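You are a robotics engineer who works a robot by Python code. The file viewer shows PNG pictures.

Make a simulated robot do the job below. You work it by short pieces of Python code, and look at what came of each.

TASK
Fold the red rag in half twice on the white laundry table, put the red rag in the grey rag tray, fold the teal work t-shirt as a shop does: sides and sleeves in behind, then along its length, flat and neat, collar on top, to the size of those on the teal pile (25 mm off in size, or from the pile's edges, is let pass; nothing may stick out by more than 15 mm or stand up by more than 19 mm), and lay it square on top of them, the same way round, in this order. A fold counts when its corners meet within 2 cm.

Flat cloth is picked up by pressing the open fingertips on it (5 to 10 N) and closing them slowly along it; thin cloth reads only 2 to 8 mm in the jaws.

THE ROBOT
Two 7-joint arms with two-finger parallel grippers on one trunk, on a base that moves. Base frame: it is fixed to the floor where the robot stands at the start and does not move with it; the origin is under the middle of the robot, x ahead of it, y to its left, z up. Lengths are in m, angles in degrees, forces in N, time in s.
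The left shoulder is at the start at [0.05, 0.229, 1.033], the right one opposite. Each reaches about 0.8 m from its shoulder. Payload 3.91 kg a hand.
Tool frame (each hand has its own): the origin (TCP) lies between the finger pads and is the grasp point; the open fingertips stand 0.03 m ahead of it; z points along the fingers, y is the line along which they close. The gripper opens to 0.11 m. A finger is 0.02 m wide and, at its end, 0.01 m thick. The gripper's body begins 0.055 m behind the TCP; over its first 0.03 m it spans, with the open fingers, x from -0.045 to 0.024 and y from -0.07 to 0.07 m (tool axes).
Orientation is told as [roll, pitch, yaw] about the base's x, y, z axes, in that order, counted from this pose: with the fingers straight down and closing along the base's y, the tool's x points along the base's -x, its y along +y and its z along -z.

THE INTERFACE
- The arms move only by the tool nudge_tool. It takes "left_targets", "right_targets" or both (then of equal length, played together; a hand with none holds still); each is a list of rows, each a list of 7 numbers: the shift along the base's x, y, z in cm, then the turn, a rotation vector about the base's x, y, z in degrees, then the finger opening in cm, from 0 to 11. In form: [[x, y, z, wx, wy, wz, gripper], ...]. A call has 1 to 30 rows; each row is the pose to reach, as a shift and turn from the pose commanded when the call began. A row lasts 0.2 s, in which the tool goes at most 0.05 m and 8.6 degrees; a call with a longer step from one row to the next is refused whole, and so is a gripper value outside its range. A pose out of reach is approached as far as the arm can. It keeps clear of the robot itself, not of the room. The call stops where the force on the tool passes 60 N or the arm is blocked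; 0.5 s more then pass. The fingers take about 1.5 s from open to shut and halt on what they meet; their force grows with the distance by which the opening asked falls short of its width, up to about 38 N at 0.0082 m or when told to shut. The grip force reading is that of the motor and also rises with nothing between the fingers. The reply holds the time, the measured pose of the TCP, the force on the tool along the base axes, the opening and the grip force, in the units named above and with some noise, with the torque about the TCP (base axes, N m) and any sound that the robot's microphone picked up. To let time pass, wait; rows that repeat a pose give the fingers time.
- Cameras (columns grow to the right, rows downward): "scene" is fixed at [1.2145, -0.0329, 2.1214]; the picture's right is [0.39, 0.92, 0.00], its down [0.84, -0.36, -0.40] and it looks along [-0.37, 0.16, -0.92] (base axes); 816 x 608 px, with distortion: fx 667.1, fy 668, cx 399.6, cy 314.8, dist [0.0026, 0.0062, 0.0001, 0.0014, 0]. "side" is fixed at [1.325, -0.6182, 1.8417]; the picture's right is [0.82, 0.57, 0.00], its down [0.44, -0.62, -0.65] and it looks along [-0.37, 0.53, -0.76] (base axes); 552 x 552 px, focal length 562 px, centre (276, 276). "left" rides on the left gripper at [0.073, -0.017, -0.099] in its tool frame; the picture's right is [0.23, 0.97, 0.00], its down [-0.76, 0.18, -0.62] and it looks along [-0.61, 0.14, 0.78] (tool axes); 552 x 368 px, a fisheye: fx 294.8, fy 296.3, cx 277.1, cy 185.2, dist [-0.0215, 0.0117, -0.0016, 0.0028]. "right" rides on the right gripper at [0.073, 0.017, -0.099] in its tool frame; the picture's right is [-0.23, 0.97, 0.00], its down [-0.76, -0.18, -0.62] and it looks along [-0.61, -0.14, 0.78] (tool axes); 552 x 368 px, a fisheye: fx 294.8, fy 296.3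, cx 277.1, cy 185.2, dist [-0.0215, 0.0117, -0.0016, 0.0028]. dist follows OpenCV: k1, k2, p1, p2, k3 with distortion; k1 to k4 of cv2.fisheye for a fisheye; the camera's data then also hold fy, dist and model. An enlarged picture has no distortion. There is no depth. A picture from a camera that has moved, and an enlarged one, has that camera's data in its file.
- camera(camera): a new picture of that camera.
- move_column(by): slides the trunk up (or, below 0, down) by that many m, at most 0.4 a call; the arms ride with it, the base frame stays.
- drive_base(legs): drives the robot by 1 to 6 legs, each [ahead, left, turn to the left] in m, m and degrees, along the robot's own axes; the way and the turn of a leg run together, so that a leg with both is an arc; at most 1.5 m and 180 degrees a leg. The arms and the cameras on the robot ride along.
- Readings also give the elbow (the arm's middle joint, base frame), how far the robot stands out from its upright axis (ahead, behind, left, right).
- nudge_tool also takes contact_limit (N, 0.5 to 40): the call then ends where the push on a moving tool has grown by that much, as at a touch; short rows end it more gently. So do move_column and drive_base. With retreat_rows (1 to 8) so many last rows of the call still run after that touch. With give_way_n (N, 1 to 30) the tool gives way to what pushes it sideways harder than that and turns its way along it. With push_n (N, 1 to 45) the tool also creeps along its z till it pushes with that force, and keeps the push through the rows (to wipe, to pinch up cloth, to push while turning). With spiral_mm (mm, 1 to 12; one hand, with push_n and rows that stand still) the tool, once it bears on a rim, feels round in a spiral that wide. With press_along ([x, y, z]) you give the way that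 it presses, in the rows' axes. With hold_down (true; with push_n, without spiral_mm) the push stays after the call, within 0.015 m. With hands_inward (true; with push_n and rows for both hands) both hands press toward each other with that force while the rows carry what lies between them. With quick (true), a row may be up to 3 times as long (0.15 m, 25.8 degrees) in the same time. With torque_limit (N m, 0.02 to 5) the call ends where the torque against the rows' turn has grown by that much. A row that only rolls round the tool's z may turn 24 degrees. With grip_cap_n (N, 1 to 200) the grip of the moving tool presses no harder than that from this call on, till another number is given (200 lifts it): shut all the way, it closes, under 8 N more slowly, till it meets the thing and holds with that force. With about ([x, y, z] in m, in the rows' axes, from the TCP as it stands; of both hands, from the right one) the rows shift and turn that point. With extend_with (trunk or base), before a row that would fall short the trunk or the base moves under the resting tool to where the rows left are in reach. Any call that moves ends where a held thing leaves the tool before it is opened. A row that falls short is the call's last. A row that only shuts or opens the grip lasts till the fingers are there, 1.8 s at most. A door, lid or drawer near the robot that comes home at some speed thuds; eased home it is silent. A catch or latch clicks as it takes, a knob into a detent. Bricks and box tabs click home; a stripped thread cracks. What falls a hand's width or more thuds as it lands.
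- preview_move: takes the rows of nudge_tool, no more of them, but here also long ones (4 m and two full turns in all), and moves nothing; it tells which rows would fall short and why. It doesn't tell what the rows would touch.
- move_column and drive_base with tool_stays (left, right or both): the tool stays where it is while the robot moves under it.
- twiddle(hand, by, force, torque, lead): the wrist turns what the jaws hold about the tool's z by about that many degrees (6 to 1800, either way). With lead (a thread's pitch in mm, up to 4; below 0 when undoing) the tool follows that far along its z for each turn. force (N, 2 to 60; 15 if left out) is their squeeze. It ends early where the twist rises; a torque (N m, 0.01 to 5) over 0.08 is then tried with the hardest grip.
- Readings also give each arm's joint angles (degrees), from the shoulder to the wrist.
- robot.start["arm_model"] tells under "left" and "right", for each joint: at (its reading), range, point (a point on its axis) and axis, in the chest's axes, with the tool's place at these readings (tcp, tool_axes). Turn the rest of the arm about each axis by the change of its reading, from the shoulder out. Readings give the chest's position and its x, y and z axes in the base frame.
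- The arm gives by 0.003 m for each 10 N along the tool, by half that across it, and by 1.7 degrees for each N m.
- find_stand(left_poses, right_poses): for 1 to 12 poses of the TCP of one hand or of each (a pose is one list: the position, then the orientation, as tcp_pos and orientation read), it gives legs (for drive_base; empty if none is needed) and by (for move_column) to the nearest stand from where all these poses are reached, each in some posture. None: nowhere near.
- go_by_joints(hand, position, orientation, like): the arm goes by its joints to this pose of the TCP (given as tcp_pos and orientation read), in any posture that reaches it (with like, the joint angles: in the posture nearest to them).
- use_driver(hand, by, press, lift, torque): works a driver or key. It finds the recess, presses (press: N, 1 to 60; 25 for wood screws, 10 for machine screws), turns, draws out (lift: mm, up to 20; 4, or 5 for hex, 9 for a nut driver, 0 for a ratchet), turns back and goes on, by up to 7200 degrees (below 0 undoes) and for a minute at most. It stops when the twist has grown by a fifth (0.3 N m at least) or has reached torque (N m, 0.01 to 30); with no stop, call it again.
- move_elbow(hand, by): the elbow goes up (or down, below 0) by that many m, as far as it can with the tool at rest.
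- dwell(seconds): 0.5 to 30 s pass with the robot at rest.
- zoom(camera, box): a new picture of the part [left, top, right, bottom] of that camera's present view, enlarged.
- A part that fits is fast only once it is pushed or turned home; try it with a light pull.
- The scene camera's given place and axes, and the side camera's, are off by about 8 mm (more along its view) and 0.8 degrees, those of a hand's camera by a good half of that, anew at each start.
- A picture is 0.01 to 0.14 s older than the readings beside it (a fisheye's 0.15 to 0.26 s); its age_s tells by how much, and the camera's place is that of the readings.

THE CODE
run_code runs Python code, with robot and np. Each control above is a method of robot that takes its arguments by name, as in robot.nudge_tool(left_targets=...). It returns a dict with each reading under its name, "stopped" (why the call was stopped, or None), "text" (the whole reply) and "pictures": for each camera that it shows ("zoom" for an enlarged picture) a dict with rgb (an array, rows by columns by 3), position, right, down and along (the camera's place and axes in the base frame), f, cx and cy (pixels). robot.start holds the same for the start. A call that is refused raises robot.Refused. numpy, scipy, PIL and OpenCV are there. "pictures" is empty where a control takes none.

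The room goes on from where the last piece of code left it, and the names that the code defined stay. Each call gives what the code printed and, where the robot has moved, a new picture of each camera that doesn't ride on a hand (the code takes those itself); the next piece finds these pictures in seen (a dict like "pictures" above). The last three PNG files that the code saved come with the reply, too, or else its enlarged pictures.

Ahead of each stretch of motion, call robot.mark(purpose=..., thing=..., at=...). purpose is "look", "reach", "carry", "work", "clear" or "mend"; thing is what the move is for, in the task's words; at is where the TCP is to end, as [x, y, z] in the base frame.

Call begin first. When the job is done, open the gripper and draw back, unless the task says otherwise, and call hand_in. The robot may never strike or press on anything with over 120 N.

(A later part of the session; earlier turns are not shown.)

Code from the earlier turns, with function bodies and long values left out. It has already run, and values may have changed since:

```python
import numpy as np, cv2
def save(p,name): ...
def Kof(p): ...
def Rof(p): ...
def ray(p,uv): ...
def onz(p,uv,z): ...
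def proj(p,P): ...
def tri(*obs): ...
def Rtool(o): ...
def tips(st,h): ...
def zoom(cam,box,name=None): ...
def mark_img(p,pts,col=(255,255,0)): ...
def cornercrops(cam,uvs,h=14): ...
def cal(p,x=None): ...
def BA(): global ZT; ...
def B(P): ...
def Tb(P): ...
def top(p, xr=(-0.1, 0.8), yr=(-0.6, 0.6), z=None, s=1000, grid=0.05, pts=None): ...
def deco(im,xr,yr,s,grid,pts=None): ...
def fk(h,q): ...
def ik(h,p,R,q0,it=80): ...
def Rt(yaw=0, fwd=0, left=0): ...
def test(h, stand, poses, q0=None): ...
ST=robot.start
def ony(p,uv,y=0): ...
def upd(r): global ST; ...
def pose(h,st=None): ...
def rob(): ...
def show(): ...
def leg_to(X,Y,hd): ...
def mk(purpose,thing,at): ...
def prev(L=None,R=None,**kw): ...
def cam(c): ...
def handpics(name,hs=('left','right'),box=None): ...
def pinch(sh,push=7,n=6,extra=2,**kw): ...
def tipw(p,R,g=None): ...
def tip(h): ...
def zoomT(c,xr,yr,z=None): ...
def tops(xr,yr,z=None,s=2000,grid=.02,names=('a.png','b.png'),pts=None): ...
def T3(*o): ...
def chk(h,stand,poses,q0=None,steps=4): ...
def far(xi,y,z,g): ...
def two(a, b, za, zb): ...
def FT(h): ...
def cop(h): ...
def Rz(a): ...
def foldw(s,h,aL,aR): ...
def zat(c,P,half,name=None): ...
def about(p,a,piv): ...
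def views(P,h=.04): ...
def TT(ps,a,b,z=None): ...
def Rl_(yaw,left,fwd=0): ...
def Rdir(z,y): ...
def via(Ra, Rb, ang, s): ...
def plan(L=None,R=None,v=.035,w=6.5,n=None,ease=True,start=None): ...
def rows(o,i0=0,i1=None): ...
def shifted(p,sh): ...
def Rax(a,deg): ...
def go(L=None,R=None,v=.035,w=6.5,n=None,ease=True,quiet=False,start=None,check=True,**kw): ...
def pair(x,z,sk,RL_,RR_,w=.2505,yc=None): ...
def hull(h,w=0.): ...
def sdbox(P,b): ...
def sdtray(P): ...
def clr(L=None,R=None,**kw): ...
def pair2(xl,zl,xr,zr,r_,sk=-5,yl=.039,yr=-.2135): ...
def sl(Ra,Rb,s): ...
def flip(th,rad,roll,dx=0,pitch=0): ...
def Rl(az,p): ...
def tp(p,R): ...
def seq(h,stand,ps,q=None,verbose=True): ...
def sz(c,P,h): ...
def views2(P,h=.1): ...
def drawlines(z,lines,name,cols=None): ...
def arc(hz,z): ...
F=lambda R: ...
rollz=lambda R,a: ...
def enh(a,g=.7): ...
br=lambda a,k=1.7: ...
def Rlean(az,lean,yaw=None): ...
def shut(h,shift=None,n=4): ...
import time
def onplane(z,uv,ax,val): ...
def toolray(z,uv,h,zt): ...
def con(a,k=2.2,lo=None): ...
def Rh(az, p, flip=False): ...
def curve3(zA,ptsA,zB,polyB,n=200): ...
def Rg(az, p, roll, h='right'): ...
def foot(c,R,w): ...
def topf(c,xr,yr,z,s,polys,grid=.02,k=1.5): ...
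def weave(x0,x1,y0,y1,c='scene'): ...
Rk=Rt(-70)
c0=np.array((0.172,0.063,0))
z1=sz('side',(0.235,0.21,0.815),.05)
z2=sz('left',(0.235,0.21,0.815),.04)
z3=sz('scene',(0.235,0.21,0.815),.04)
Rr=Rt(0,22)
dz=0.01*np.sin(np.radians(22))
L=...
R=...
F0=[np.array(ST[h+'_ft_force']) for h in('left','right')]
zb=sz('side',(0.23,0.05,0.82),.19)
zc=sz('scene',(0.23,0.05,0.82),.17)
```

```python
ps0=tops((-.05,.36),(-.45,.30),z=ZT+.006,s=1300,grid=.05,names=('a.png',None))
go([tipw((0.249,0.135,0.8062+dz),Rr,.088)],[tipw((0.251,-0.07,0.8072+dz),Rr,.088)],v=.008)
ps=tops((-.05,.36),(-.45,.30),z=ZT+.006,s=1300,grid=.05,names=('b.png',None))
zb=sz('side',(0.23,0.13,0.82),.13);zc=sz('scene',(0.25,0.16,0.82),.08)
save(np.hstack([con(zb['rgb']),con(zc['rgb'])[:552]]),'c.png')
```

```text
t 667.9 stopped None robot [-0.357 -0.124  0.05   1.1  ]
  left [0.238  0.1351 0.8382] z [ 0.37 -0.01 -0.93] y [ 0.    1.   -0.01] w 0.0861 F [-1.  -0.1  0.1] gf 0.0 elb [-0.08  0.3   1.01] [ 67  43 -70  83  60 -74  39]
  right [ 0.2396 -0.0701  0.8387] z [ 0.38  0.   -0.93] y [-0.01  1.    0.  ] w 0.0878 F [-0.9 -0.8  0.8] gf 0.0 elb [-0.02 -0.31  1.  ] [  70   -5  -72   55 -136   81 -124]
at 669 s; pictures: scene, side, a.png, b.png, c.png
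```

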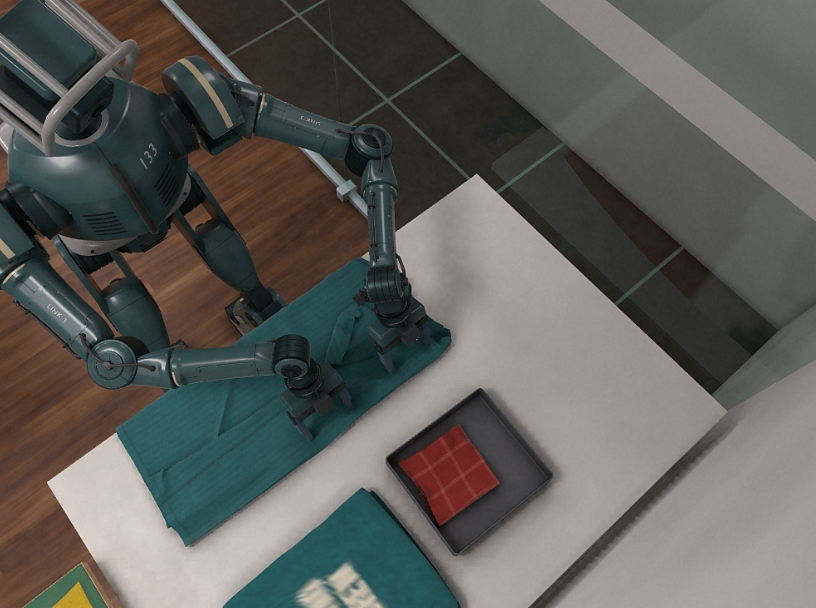

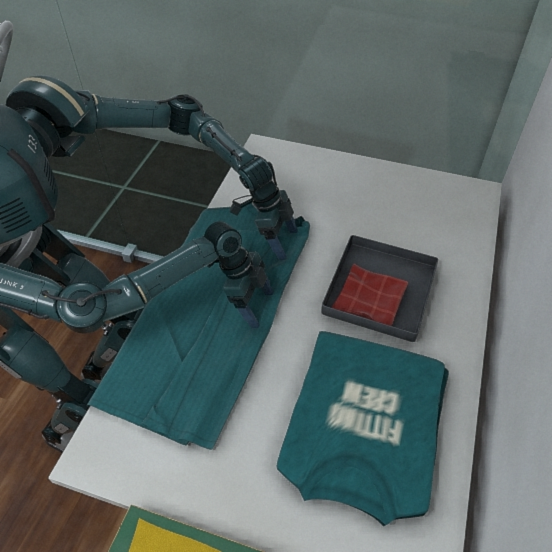

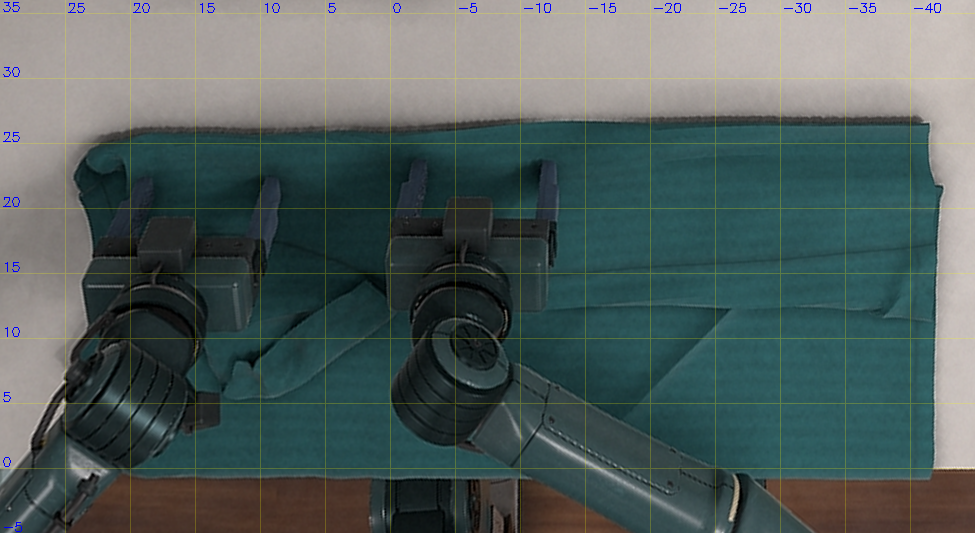

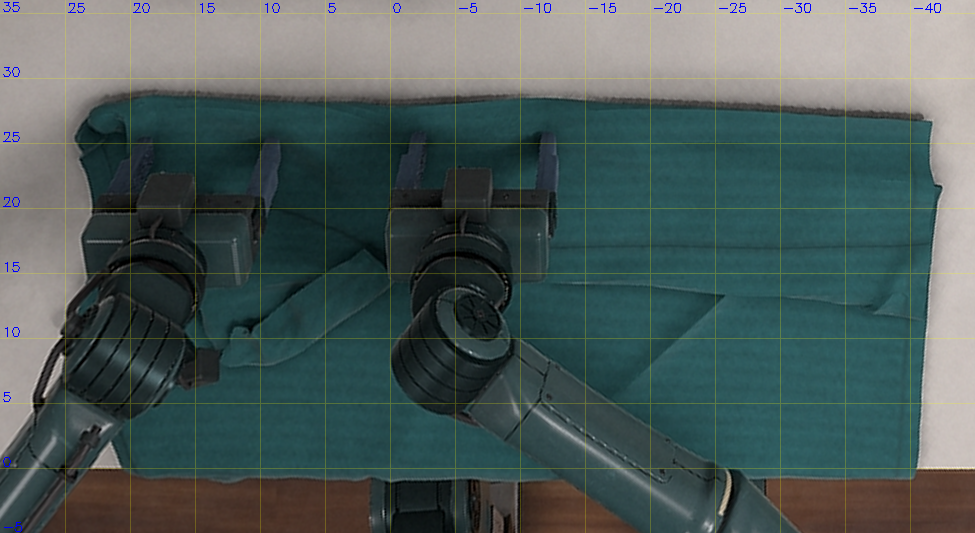

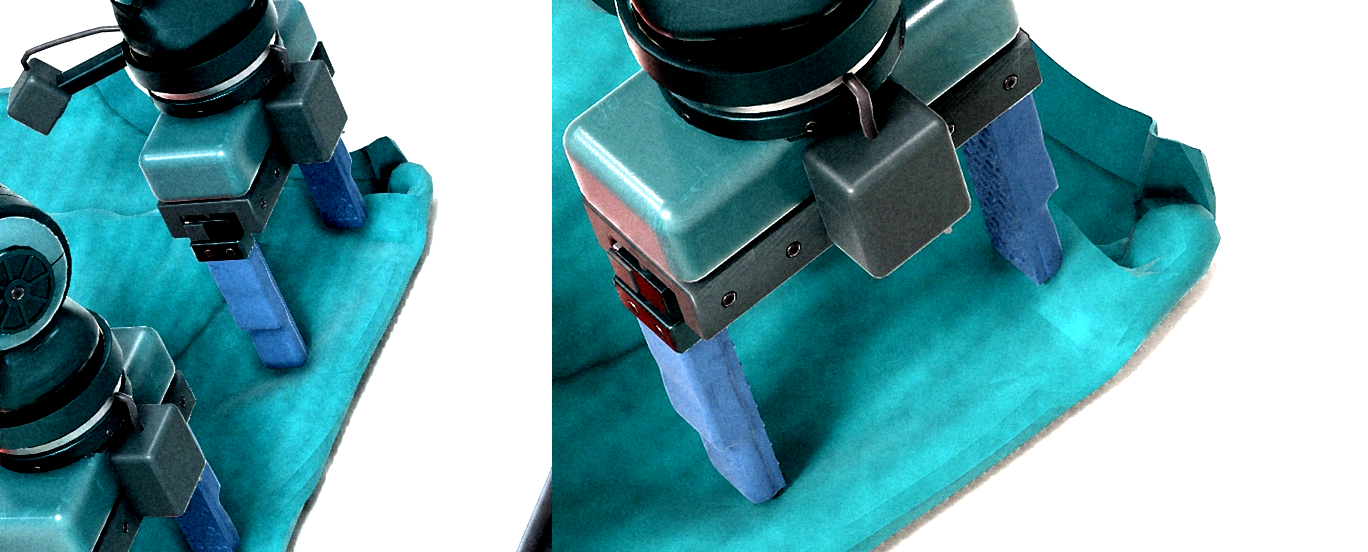

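```python
mk('mend','teal work t-shirt',(0.04,0.02,0.832))
R=[tipw((0.24,-0.07,0.845),Rr,.088),tipw((0.10,-0.04,0.86),Rt(0,8),.088),tipw((0.042,0.015,0.835),Rt(0),.088),tipw((0.04,0.02,0.807),Rt(0),.088)]
prev(R=R)
go(R=R,v=.03,quiet=True)
r=upd(robot.nudge_tool(right_targets=[[0,0,0,0,0,0,8.8]]*2,push_n=5,hold_down=True));show()
mk('mend','teal work t-shirt',(0.298,0.135,0.838))
go([tipw((0.279,0.135,0.8062+dz),Rr,.088)],v=.008)
ps=tops((-.05,.36),(-.45,.30),z=ZT+.006,s=1300,grid=.05,names=('b.png',None))
zb=sz('side',(0.26,0.13,0.82),.13);zc=sz('scene',(0.28,0.16,0.82),.08)
save(np.hstack([con(zb['rgb']),con(zc['rgb'])[:552]]),'c.png')
```

```text
10 rows; every row is in reach
t 671.9 stopped None robot [-0.357 -0.124  0.05   1.1  ]
  left [0.2377 0.1351 0.8378] z [ 0.37 -0.   -0.93] y [ 0.  1. -0.] w 0.0861 F [-0.8  0.   0.5] gf 0.0 elb [-0.08  0.3   1.02] [ 68  43 -72  83  61 -73  39]
  right [0.0401 0.0201 0.8341] z [ 0. -0. -1.] y [ 0.01  1.   -0.  ] w 0.0878 F [-0.4 -0.7  2.8] gf 0.0 elb [-0.02 -0.27  1.  ] [  71  -12  -82   72 -112   95  -98]
t 673.1 stopped None robot [-0.357 -0.124  0.05   1.1  ]
  left [0.2676 0.1351 0.8382] z [ 0.37 -0.   -0.93] y [-0.01  1.   -0.  ] w 0.0861 F [-1.2 -0.3  0.2] gf 0.0 elb [-0.07  0.28  1.02] [ 70  38 -72  73  61 -72  35]
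  right [0.0403 0.0204 0.8338] z [ 0.  0. -1.] y [0.01 1.   0.  ] w 0.0878 F [-0.4 -1.   4.7] gf 0.0 elb [-0.02 -0.27  1.  ] [  71  -11  -82   72 -112   95  -98]
at 673 s; pictures: scene, side, b.png, c.png
```

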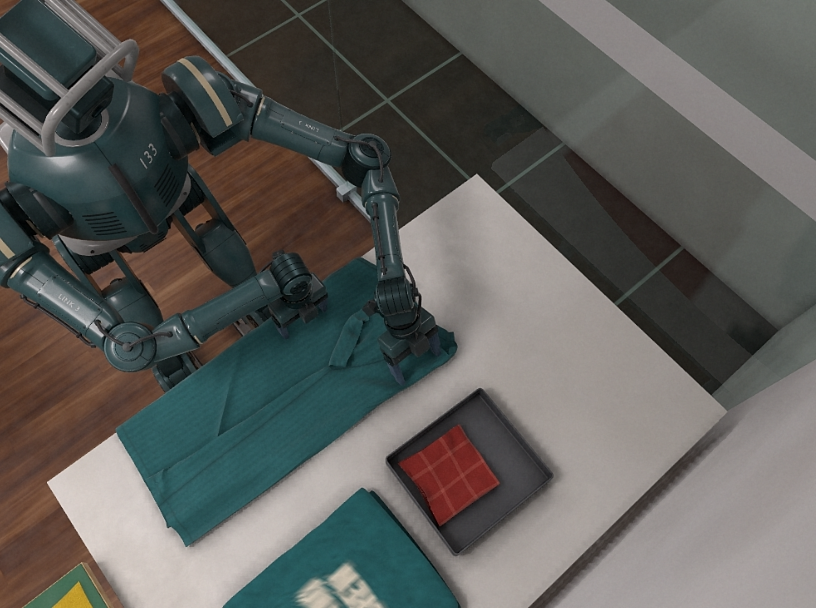

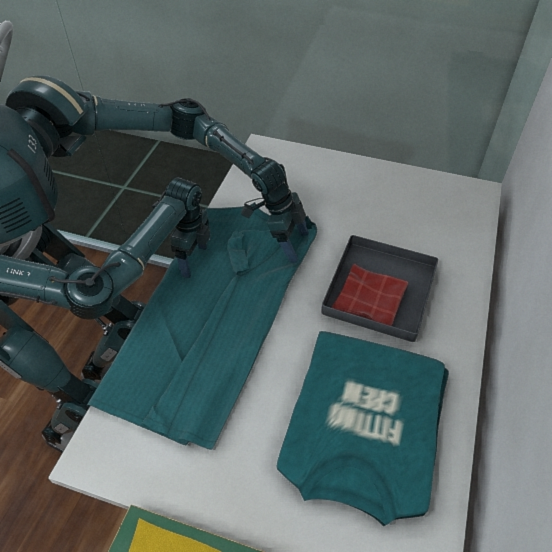

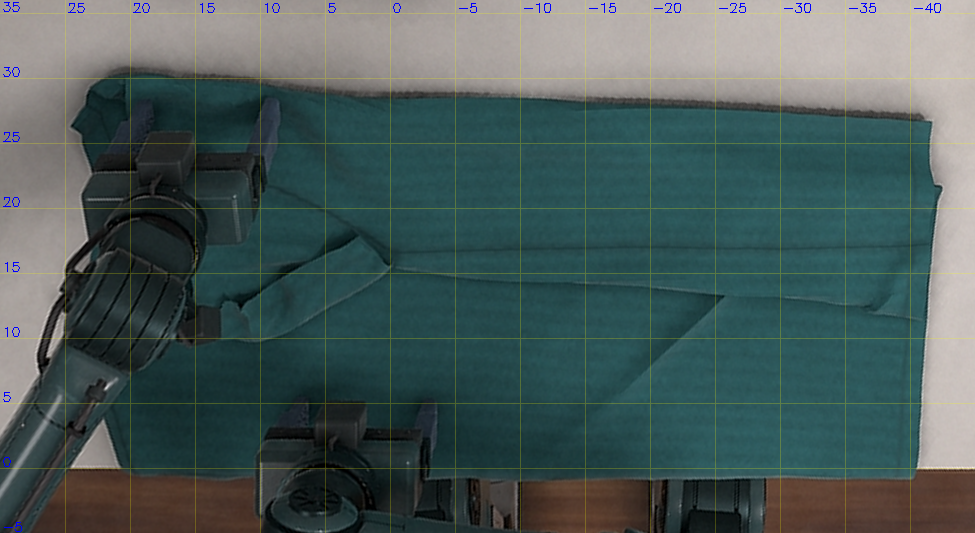

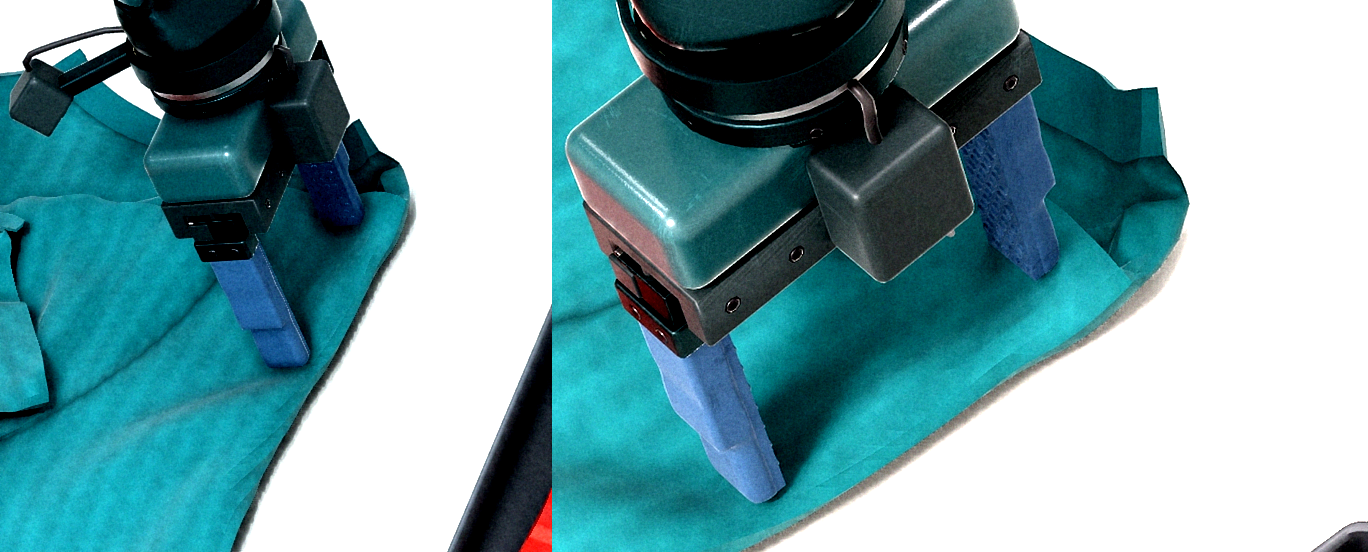

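```python
ps=tops((-.03,.36),(-.15,.32),z=ZT+.008,s=2000,grid=.02,names=('a.png','b.png'))
weave(0.02,.12,-.38,-.08)
```

```text
period 0.0126 dX/dY deg 1.06 peak 18543
at 673 s; pictures: a.png, b.png
```

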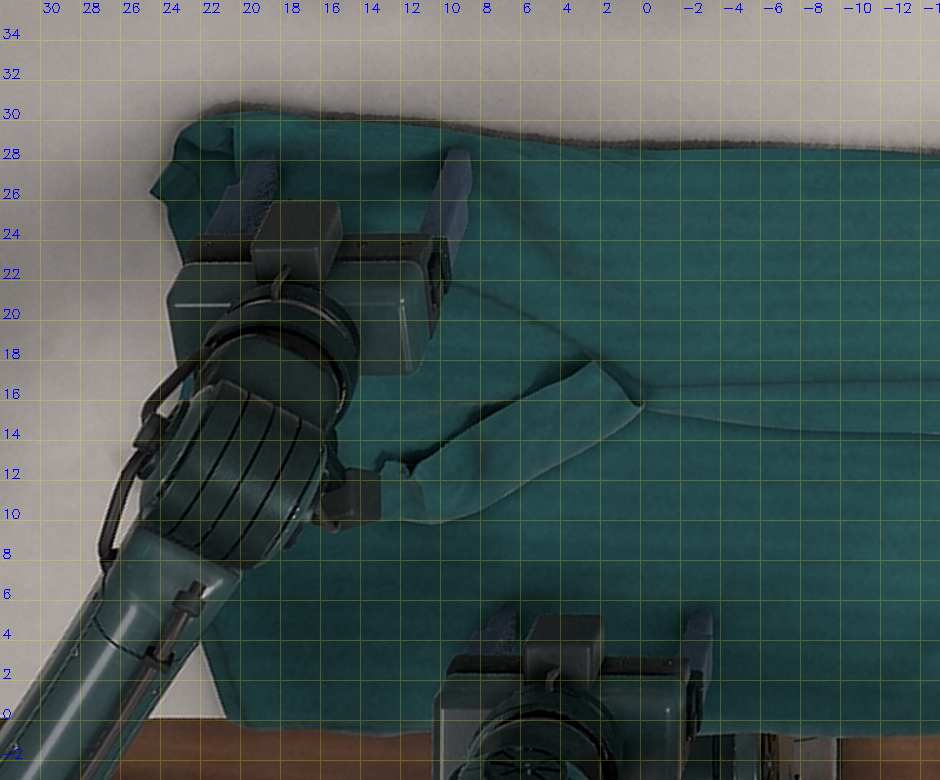

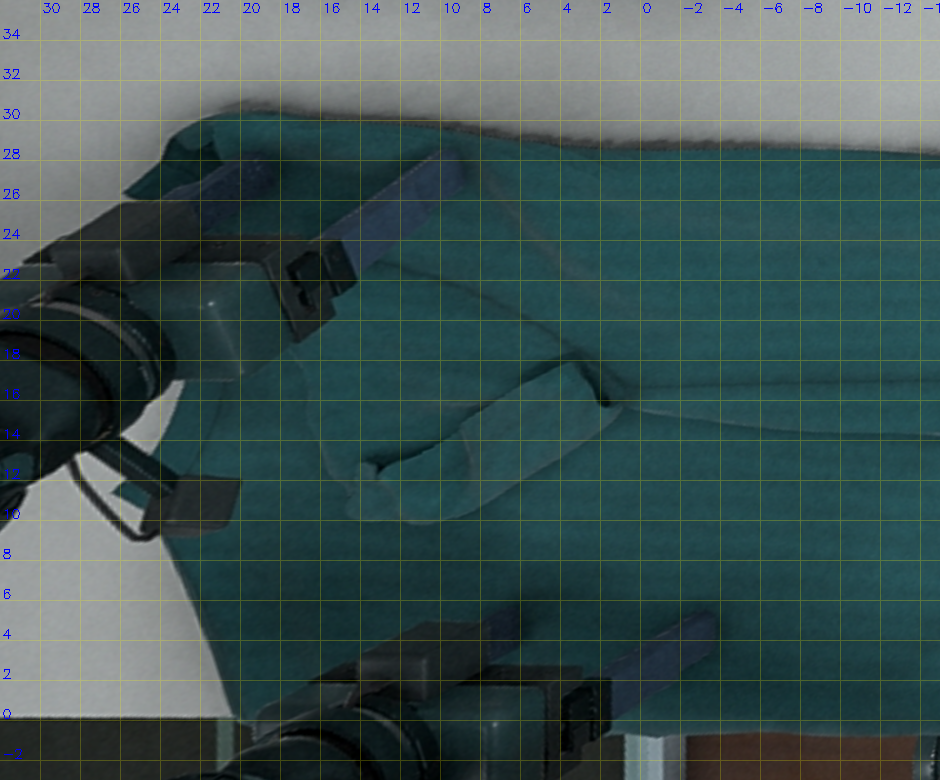

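```python
go([tipw((0.307,0.135,0.8055+dz),Rr,.088)],v=.008)
Rk2=Rt(30)
L=[tipw((0.305,0.135,0.845),Rr,.088),tipw((0.25,0.125,0.865),Rt(10,14),.07)]
go(L,v=.03)
ps=tops((-.03,.36),(-.15,.32),z=ZT+.012,s=2000,grid=.02,names=('a.png','b.png'))
save(br(cam('left')['rgb']),'c.png')
```

```text
t 674.9 stopped None robot [-0.357 -0.124  0.05   1.1  ]
  left [0.296  0.1347 0.8367] z [ 0.38  0.   -0.93] y [0. 1. 0.] w 0.0861 F [-0.9 -0.1  0. ] gf 0.0 elb [-0.05  0.26  1.02] [ 71  33 -71  63  61 -71  30]
  right [0.0402 0.0204 0.8338] z [ 0.  0. -1.] y [0.01 1.   0.  ] w 0.0878 F [-0.2 -1.3  4.6] gf 0.1 elb [-0.02 -0.27  1.  ] [  71  -11  -82   72 -112   95  -98]
t 676.3 stopped None robot [-0.357 -0.124  0.05   1.1  ]
  left [0.2423 0.1262 0.8939] z [ 0.24  0.   -0.97] y [-0.16  0.99 -0.04] w 0.0696 F [ 0.1  0.2 -0.4] gf 0.1 elb [-0.06  0.28  1.04] [ 75  38 -69  76  68 -86  44]
  right [0.0403 0.0205 0.8338] z [ 0.  0. -1.] y [0.01 1.   0.  ] w 0.0878 F [-0.7 -1.3  4.8] gf 0.0 elb [-0.02 -0.27  1.  ] [  71  -11  -82   72 -112   95  -98]
at 676 s; pictures: scene, side, a.png, b.png, c.png
```

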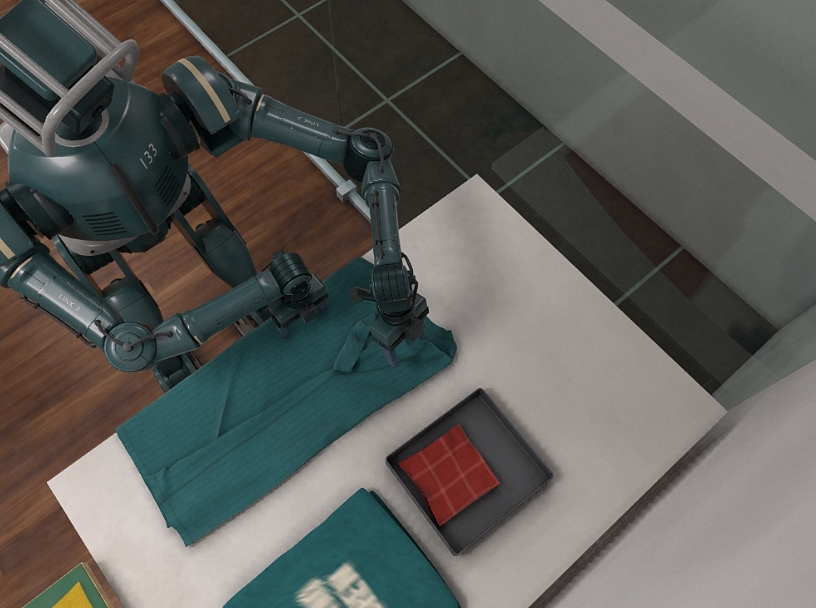

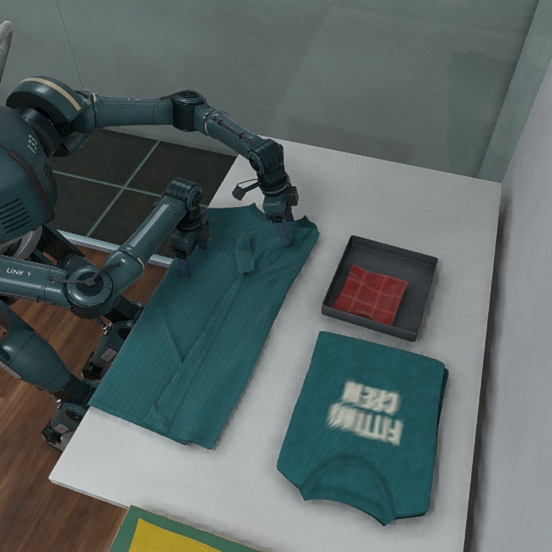

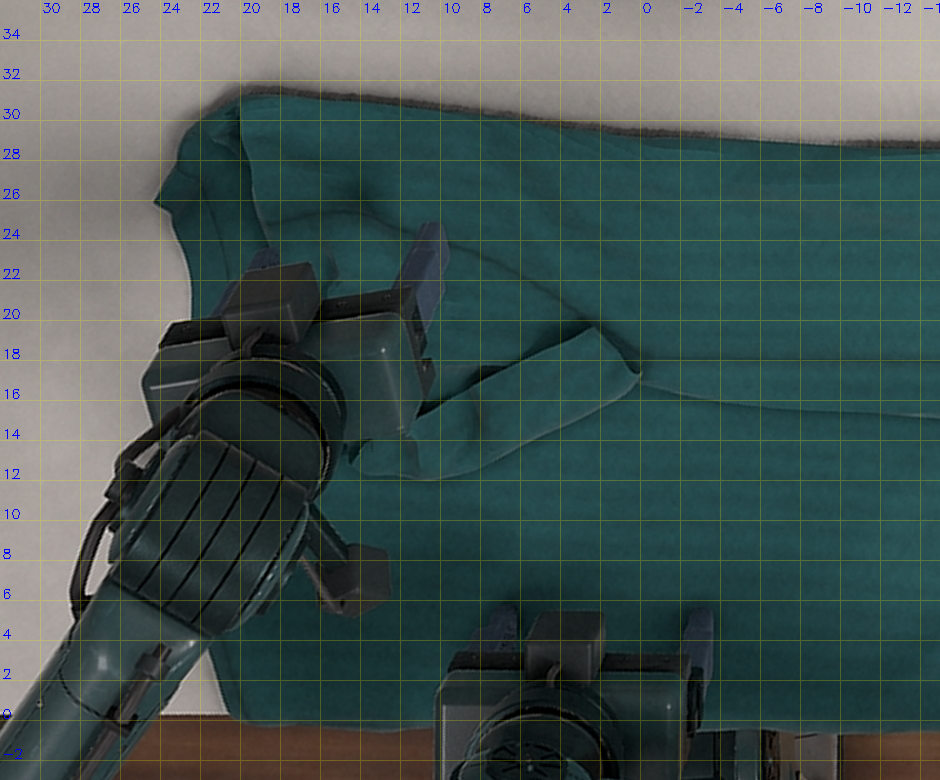

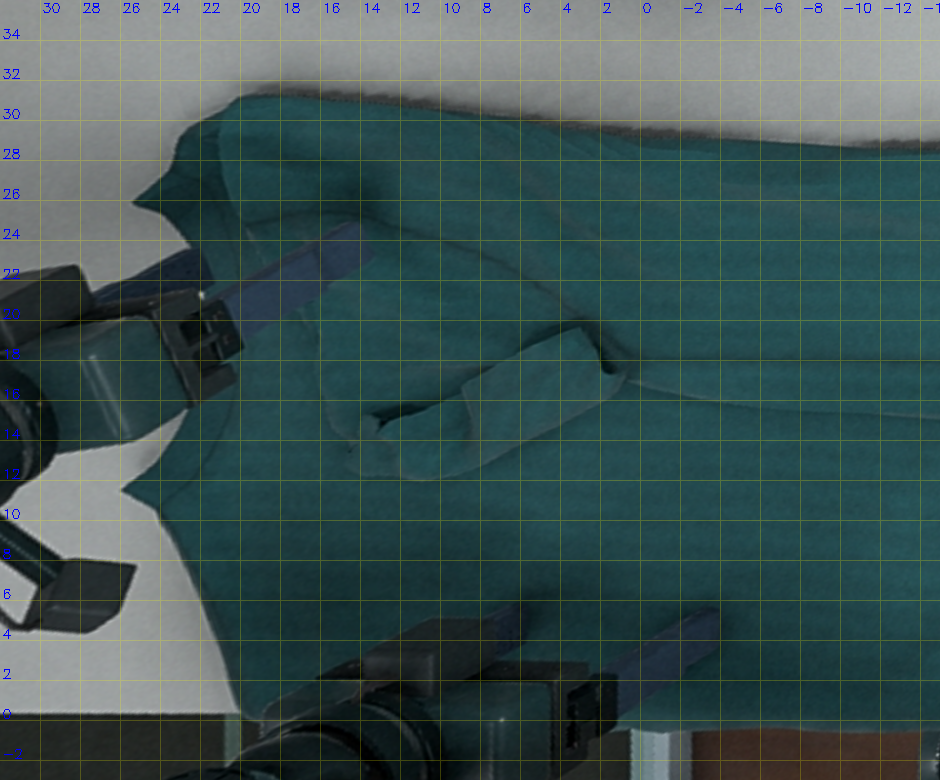

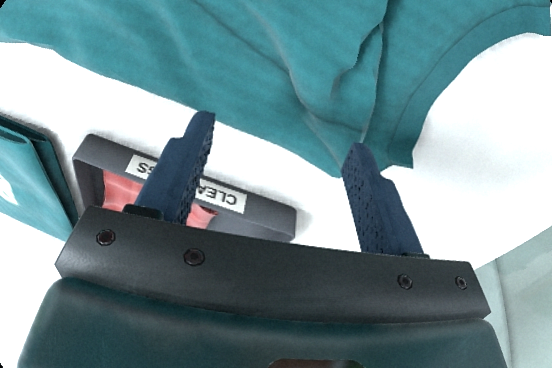

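```python
Rp=Rt(0,25,18);Rk2=Rt(25)
mk('mend','teal work t-shirt',(0.243,-0.06,0.838))
R=[tipw((0.045,0.015,0.85),Rt(0),.08),tipw((0.16,-0.06,0.862),Rt(0,15,10),.03),tipw((0.253,-0.05,0.84),Rp,.0),tipw((0.255,-0.05,0.815),Rp,.0)]
L=[tipw((0.245,0.122,0.865),Rt(12,12),.07),tipw((0.225,0.11,0.858),Rt(20,5),.074),tipw((0.203,0.10,0.84),Rk2,.076),tipw((0.203,0.10,0.8115),Rk2,.076)]
prev(L,R);clr(L,R)
go(L,R,v=.03,quiet=True)
r=upd(robot.nudge_tool(right_targets=[[0,0,0,0,0,0,0]]*2,push_n=4,press_along=[0,0,-1],hold_down=True));show()
mk('mend','teal work t-shirt',(0.085,0.062,0.842))
go([tipw((0.088,0.063,0.8105),Rk2,.076)],v=.012)
ps=tops((-.03,.36),(-.15,.32),z=ZT+.008,s=2000,grid=.02,names=('a.png','b.png'))
save(br(cam('left')['rgb']),'c.png')
```

```text
10 rows; every row is in reach
clear {'left': {'fing-table': 0.013}, 'right': {'fing-table': 0.006}}
t 679.8 stopped None robot [-0.357 -0.124  0.05   1.1  ]
  left [0.2033 0.0992 0.8412] z [ 0.  0. -1.] y [-0.42  0.91  0.  ] w 0.0756 F [-0.1  0.1 -0.2] gf 0.1 elb [-0.05  0.26  1.02] [ 70  33 -69  73  71 -94  61]
  right [ 0.242  -0.0601  0.8377] z [ 0.41  0.3  -0.86] y [-0.07  0.95  0.29] w 0.0 F [ 0.3 -1.5  2.8] gf 27.4 elb [-0.01 -0.36  1.  ] [  71    5  -77   64 -124   63 -120]
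t 682.6 stopped None robot [-0.357 -0.124  0.05   1.101]
  left [0.0876 0.0633 0.8408] z [ 0. -0. -1.] y [-0.42  0.91 -0.01] w 0.0756 F [-0.3  0.1 -0.1] gf 0.1 elb [-0.09  0.31  1.  ] [ 64  44 -69 105  72 -96  82]
  right [ 0.2421 -0.06    0.8375] z [ 0.41  0.3  -0.86] y [-0.07  0.95  0.29] w 0.0 F [-0.5 -1.5  3.7] gf 27.4 elb [-0.01 -0.36  1.  ] [  71    5  -77   64 -124   63 -120]
at 683 s; pictures: scene, side, a.png, b.png, c.png
```

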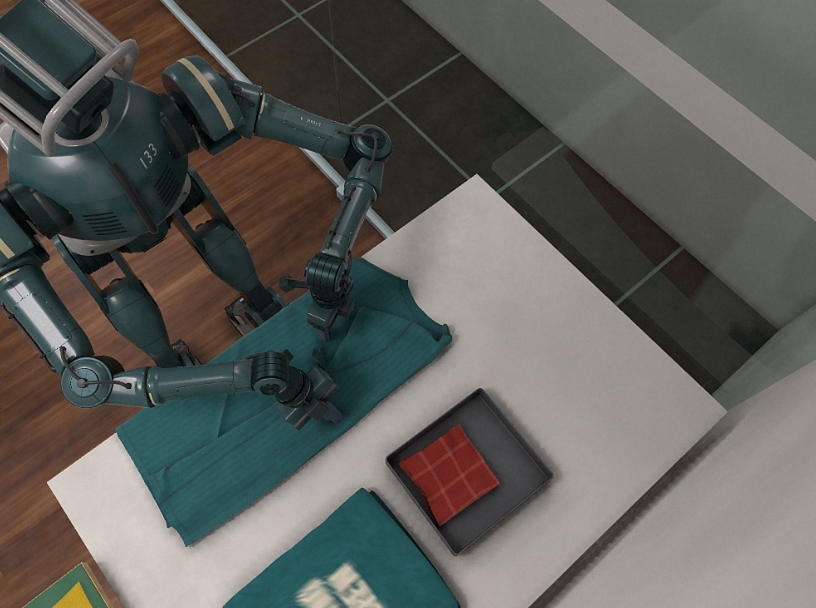

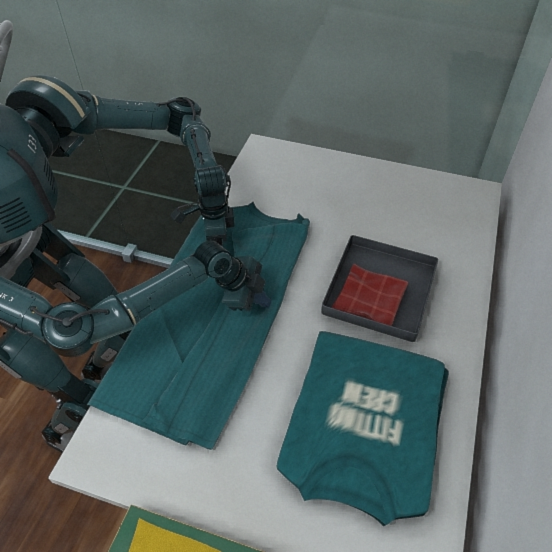

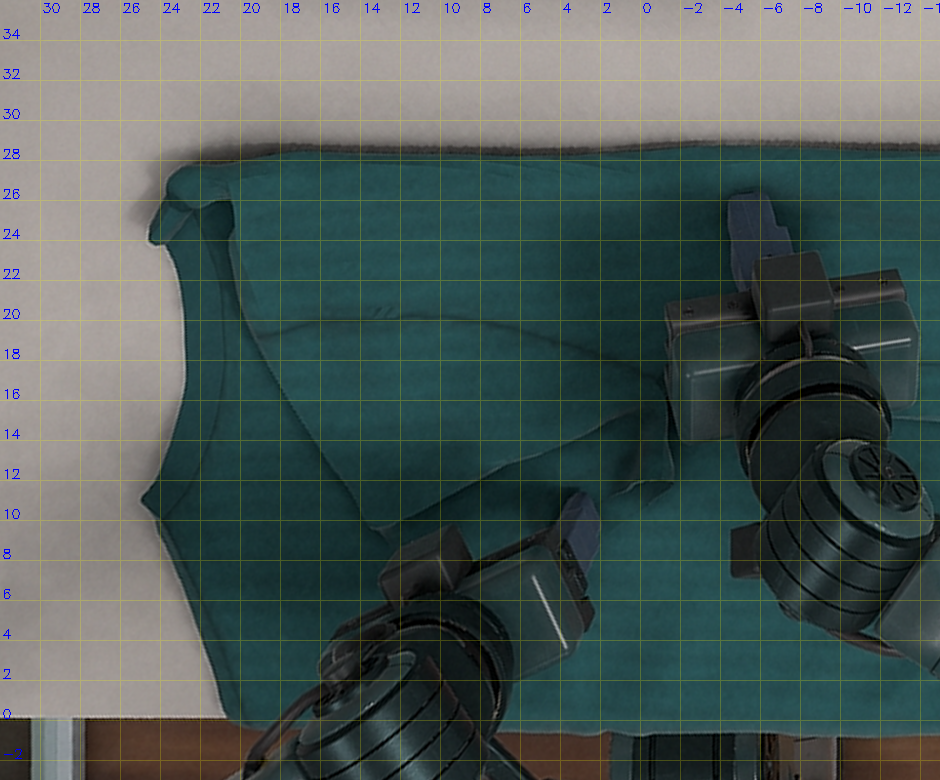

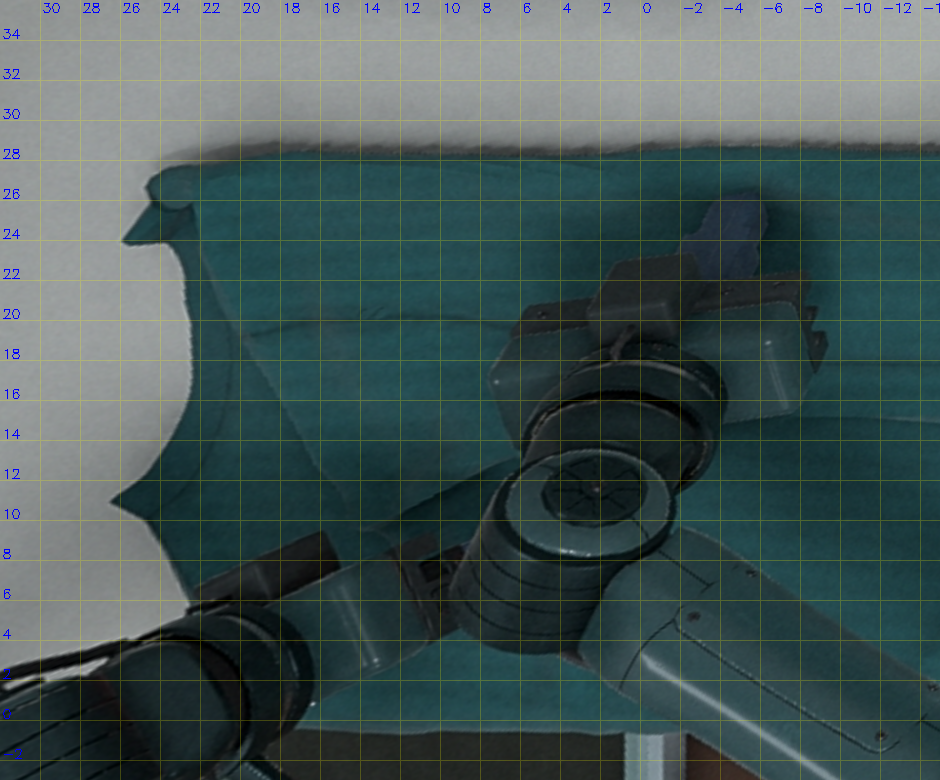

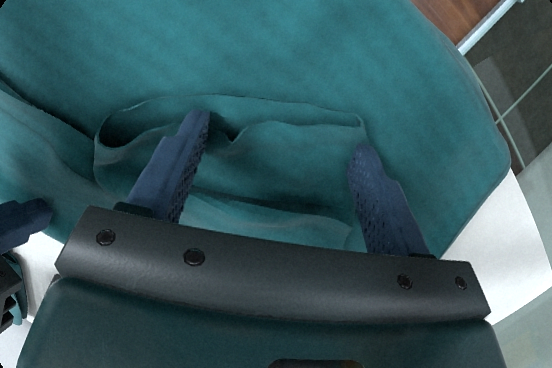

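```python
zc=sz('scene',(0.13,0.07,0.81),.075);save(con(zc['rgb']),'a.png')
zl=sz('left',(0.11,0.06,0.81),.075);save(con(zl['rgb']),'b.png')
zr=cam('right');zb=sz('side',(0.13,0.09,0.81),.08);save(np.hstack([np.pad(br(zr['rgb']),((0,184),(0,0),(0,0))),con(zb['rgb'])]),'c.png')
```

```text
at 683 s; pictures: a.png, b.png, c.png
```

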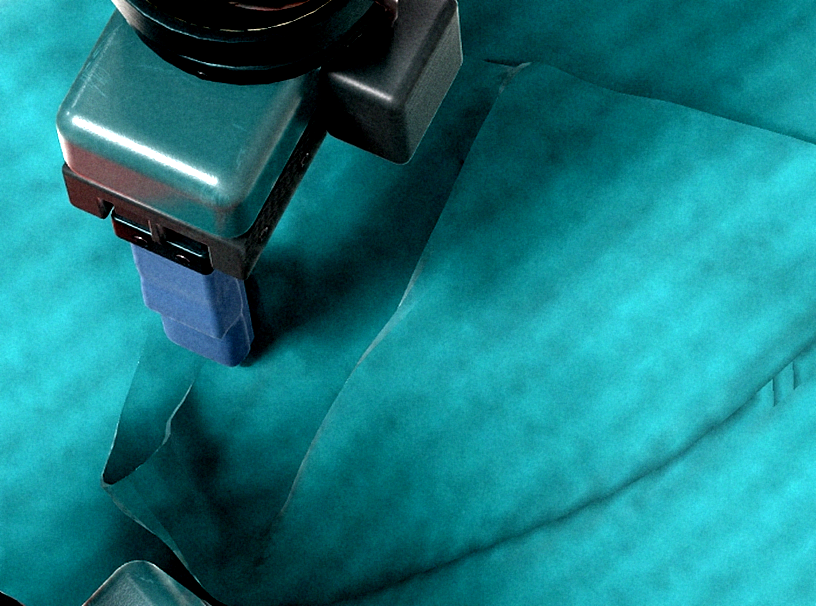

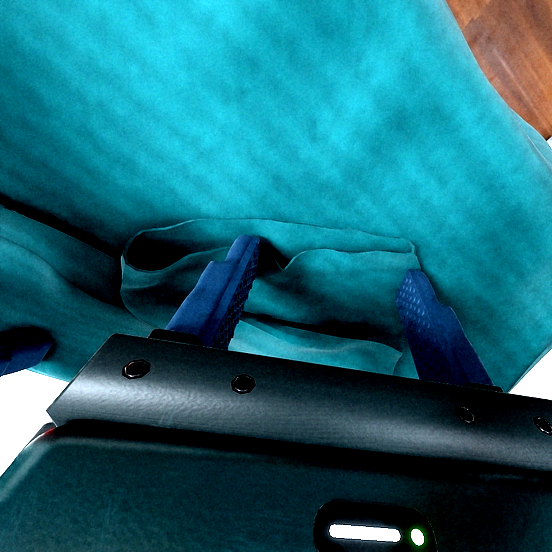

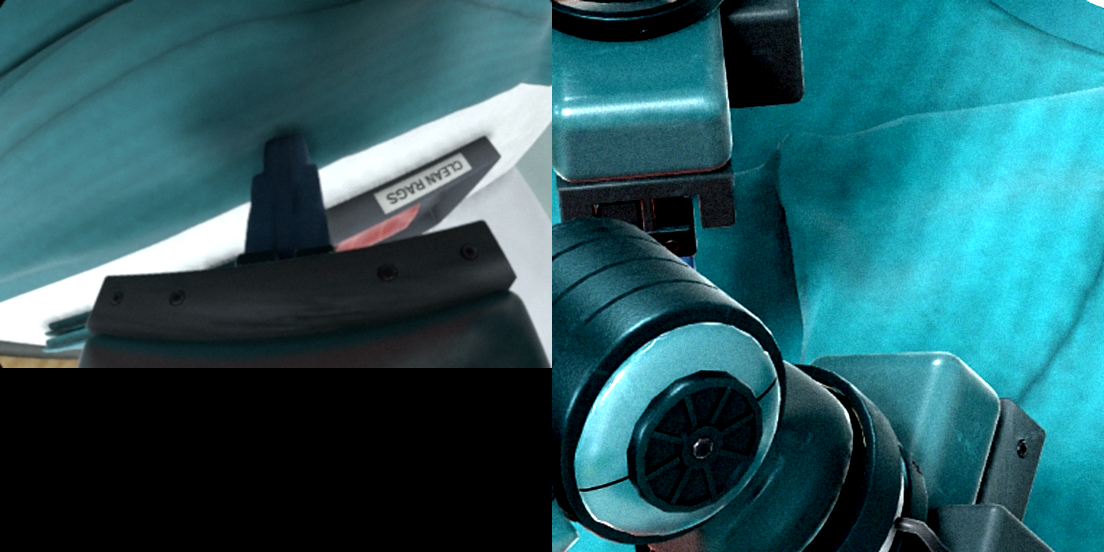

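```python
mk('mend','teal work t-shirt',(0.236,0.125,0.838))
L=[tipw((0.088,0.063,0.85),Rk2,.08),tipw((0.18,0.115,0.865),Rt(10,14),.10),tipw((0.246,0.127,0.835),Rr,.108),tipw((0.247,0.127,0.8062+dz),Rr,.108)]
R=[tipw((0.245,-0.06,0.85),Rp,.02),tipw((0.12,-0.09,0.86),Rt(0,10,6),.06),tipw((0.038,-0.005,0.835),Rt(0),.088),tipw((0.035,0.005,0.8045),Rt(0),.088)]
prev(L,R);clr(L,R)
go(L,R,v=.03,quiet=True)
r=upd(robot.nudge_tool(right_targets=[[0,0,0,0,0,0,8.8]]*2,push_n=5,hold_down=True));show()
mk('mend','teal work t-shirt',(0.296,0.127,0.836))
go([tipw((0.306,0.127,0.8052+dz),Rr,.108)],v=.008)
ps=tops((-.03,.36),(-.15,.32),z=ZT+.008,s=2000,grid=.02,names=('a.png','b.png'))
```

```text
11 rows; every row is in reach
clear {'left': {'fing-table': 0.008}, 'right': {'fing-table': 0.006}}
t 687.4 stopped None robot [-0.357 -0.124  0.05   1.101]
  left [0.2362 0.1266 0.8378] z [ 0.37  0.   -0.93] y [0. 1. 0.] w 0.1076 F [-0.1 -0.1 -0.2] gf 0.0 elb [-0.08  0.3   1.01] [ 67  42 -70  84  59 -75  40]
  right [0.0351 0.0058 0.8338] z [-0.    0.01 -1.  ] y [-0.    1.    0.01] w 0.0858 F [-0.1  0.2  4.9] gf 0.8 elb [-0.02 -0.29  1.01] [  71   -8  -83   77 -110   94  -97]
t 690.1 stopped None robot [-0.357 -0.124  0.05   1.101]
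  left [0.2946 0.1272 0.8369] z [ 0.37  0.   -0.93] y [0. 1. 0.] w 0.1076 F [-1.4 -0.4  0.8] gf 0.0 elb [-0.05  0.25  1.01] [ 70  32 -69  64  60 -72  30]
  right [0.0352 0.0056 0.8337] z [-0.    0.01 -1.  ] y [0.   1.   0.01] w 0.0858 F [0.1 1.  4.9] gf 0.2 elb [-0.02 -0.29  1.01] [  71   -8  -83   77 -110   94  -97]
at 690 s; pictures: scene, side, a.png, b.png
```

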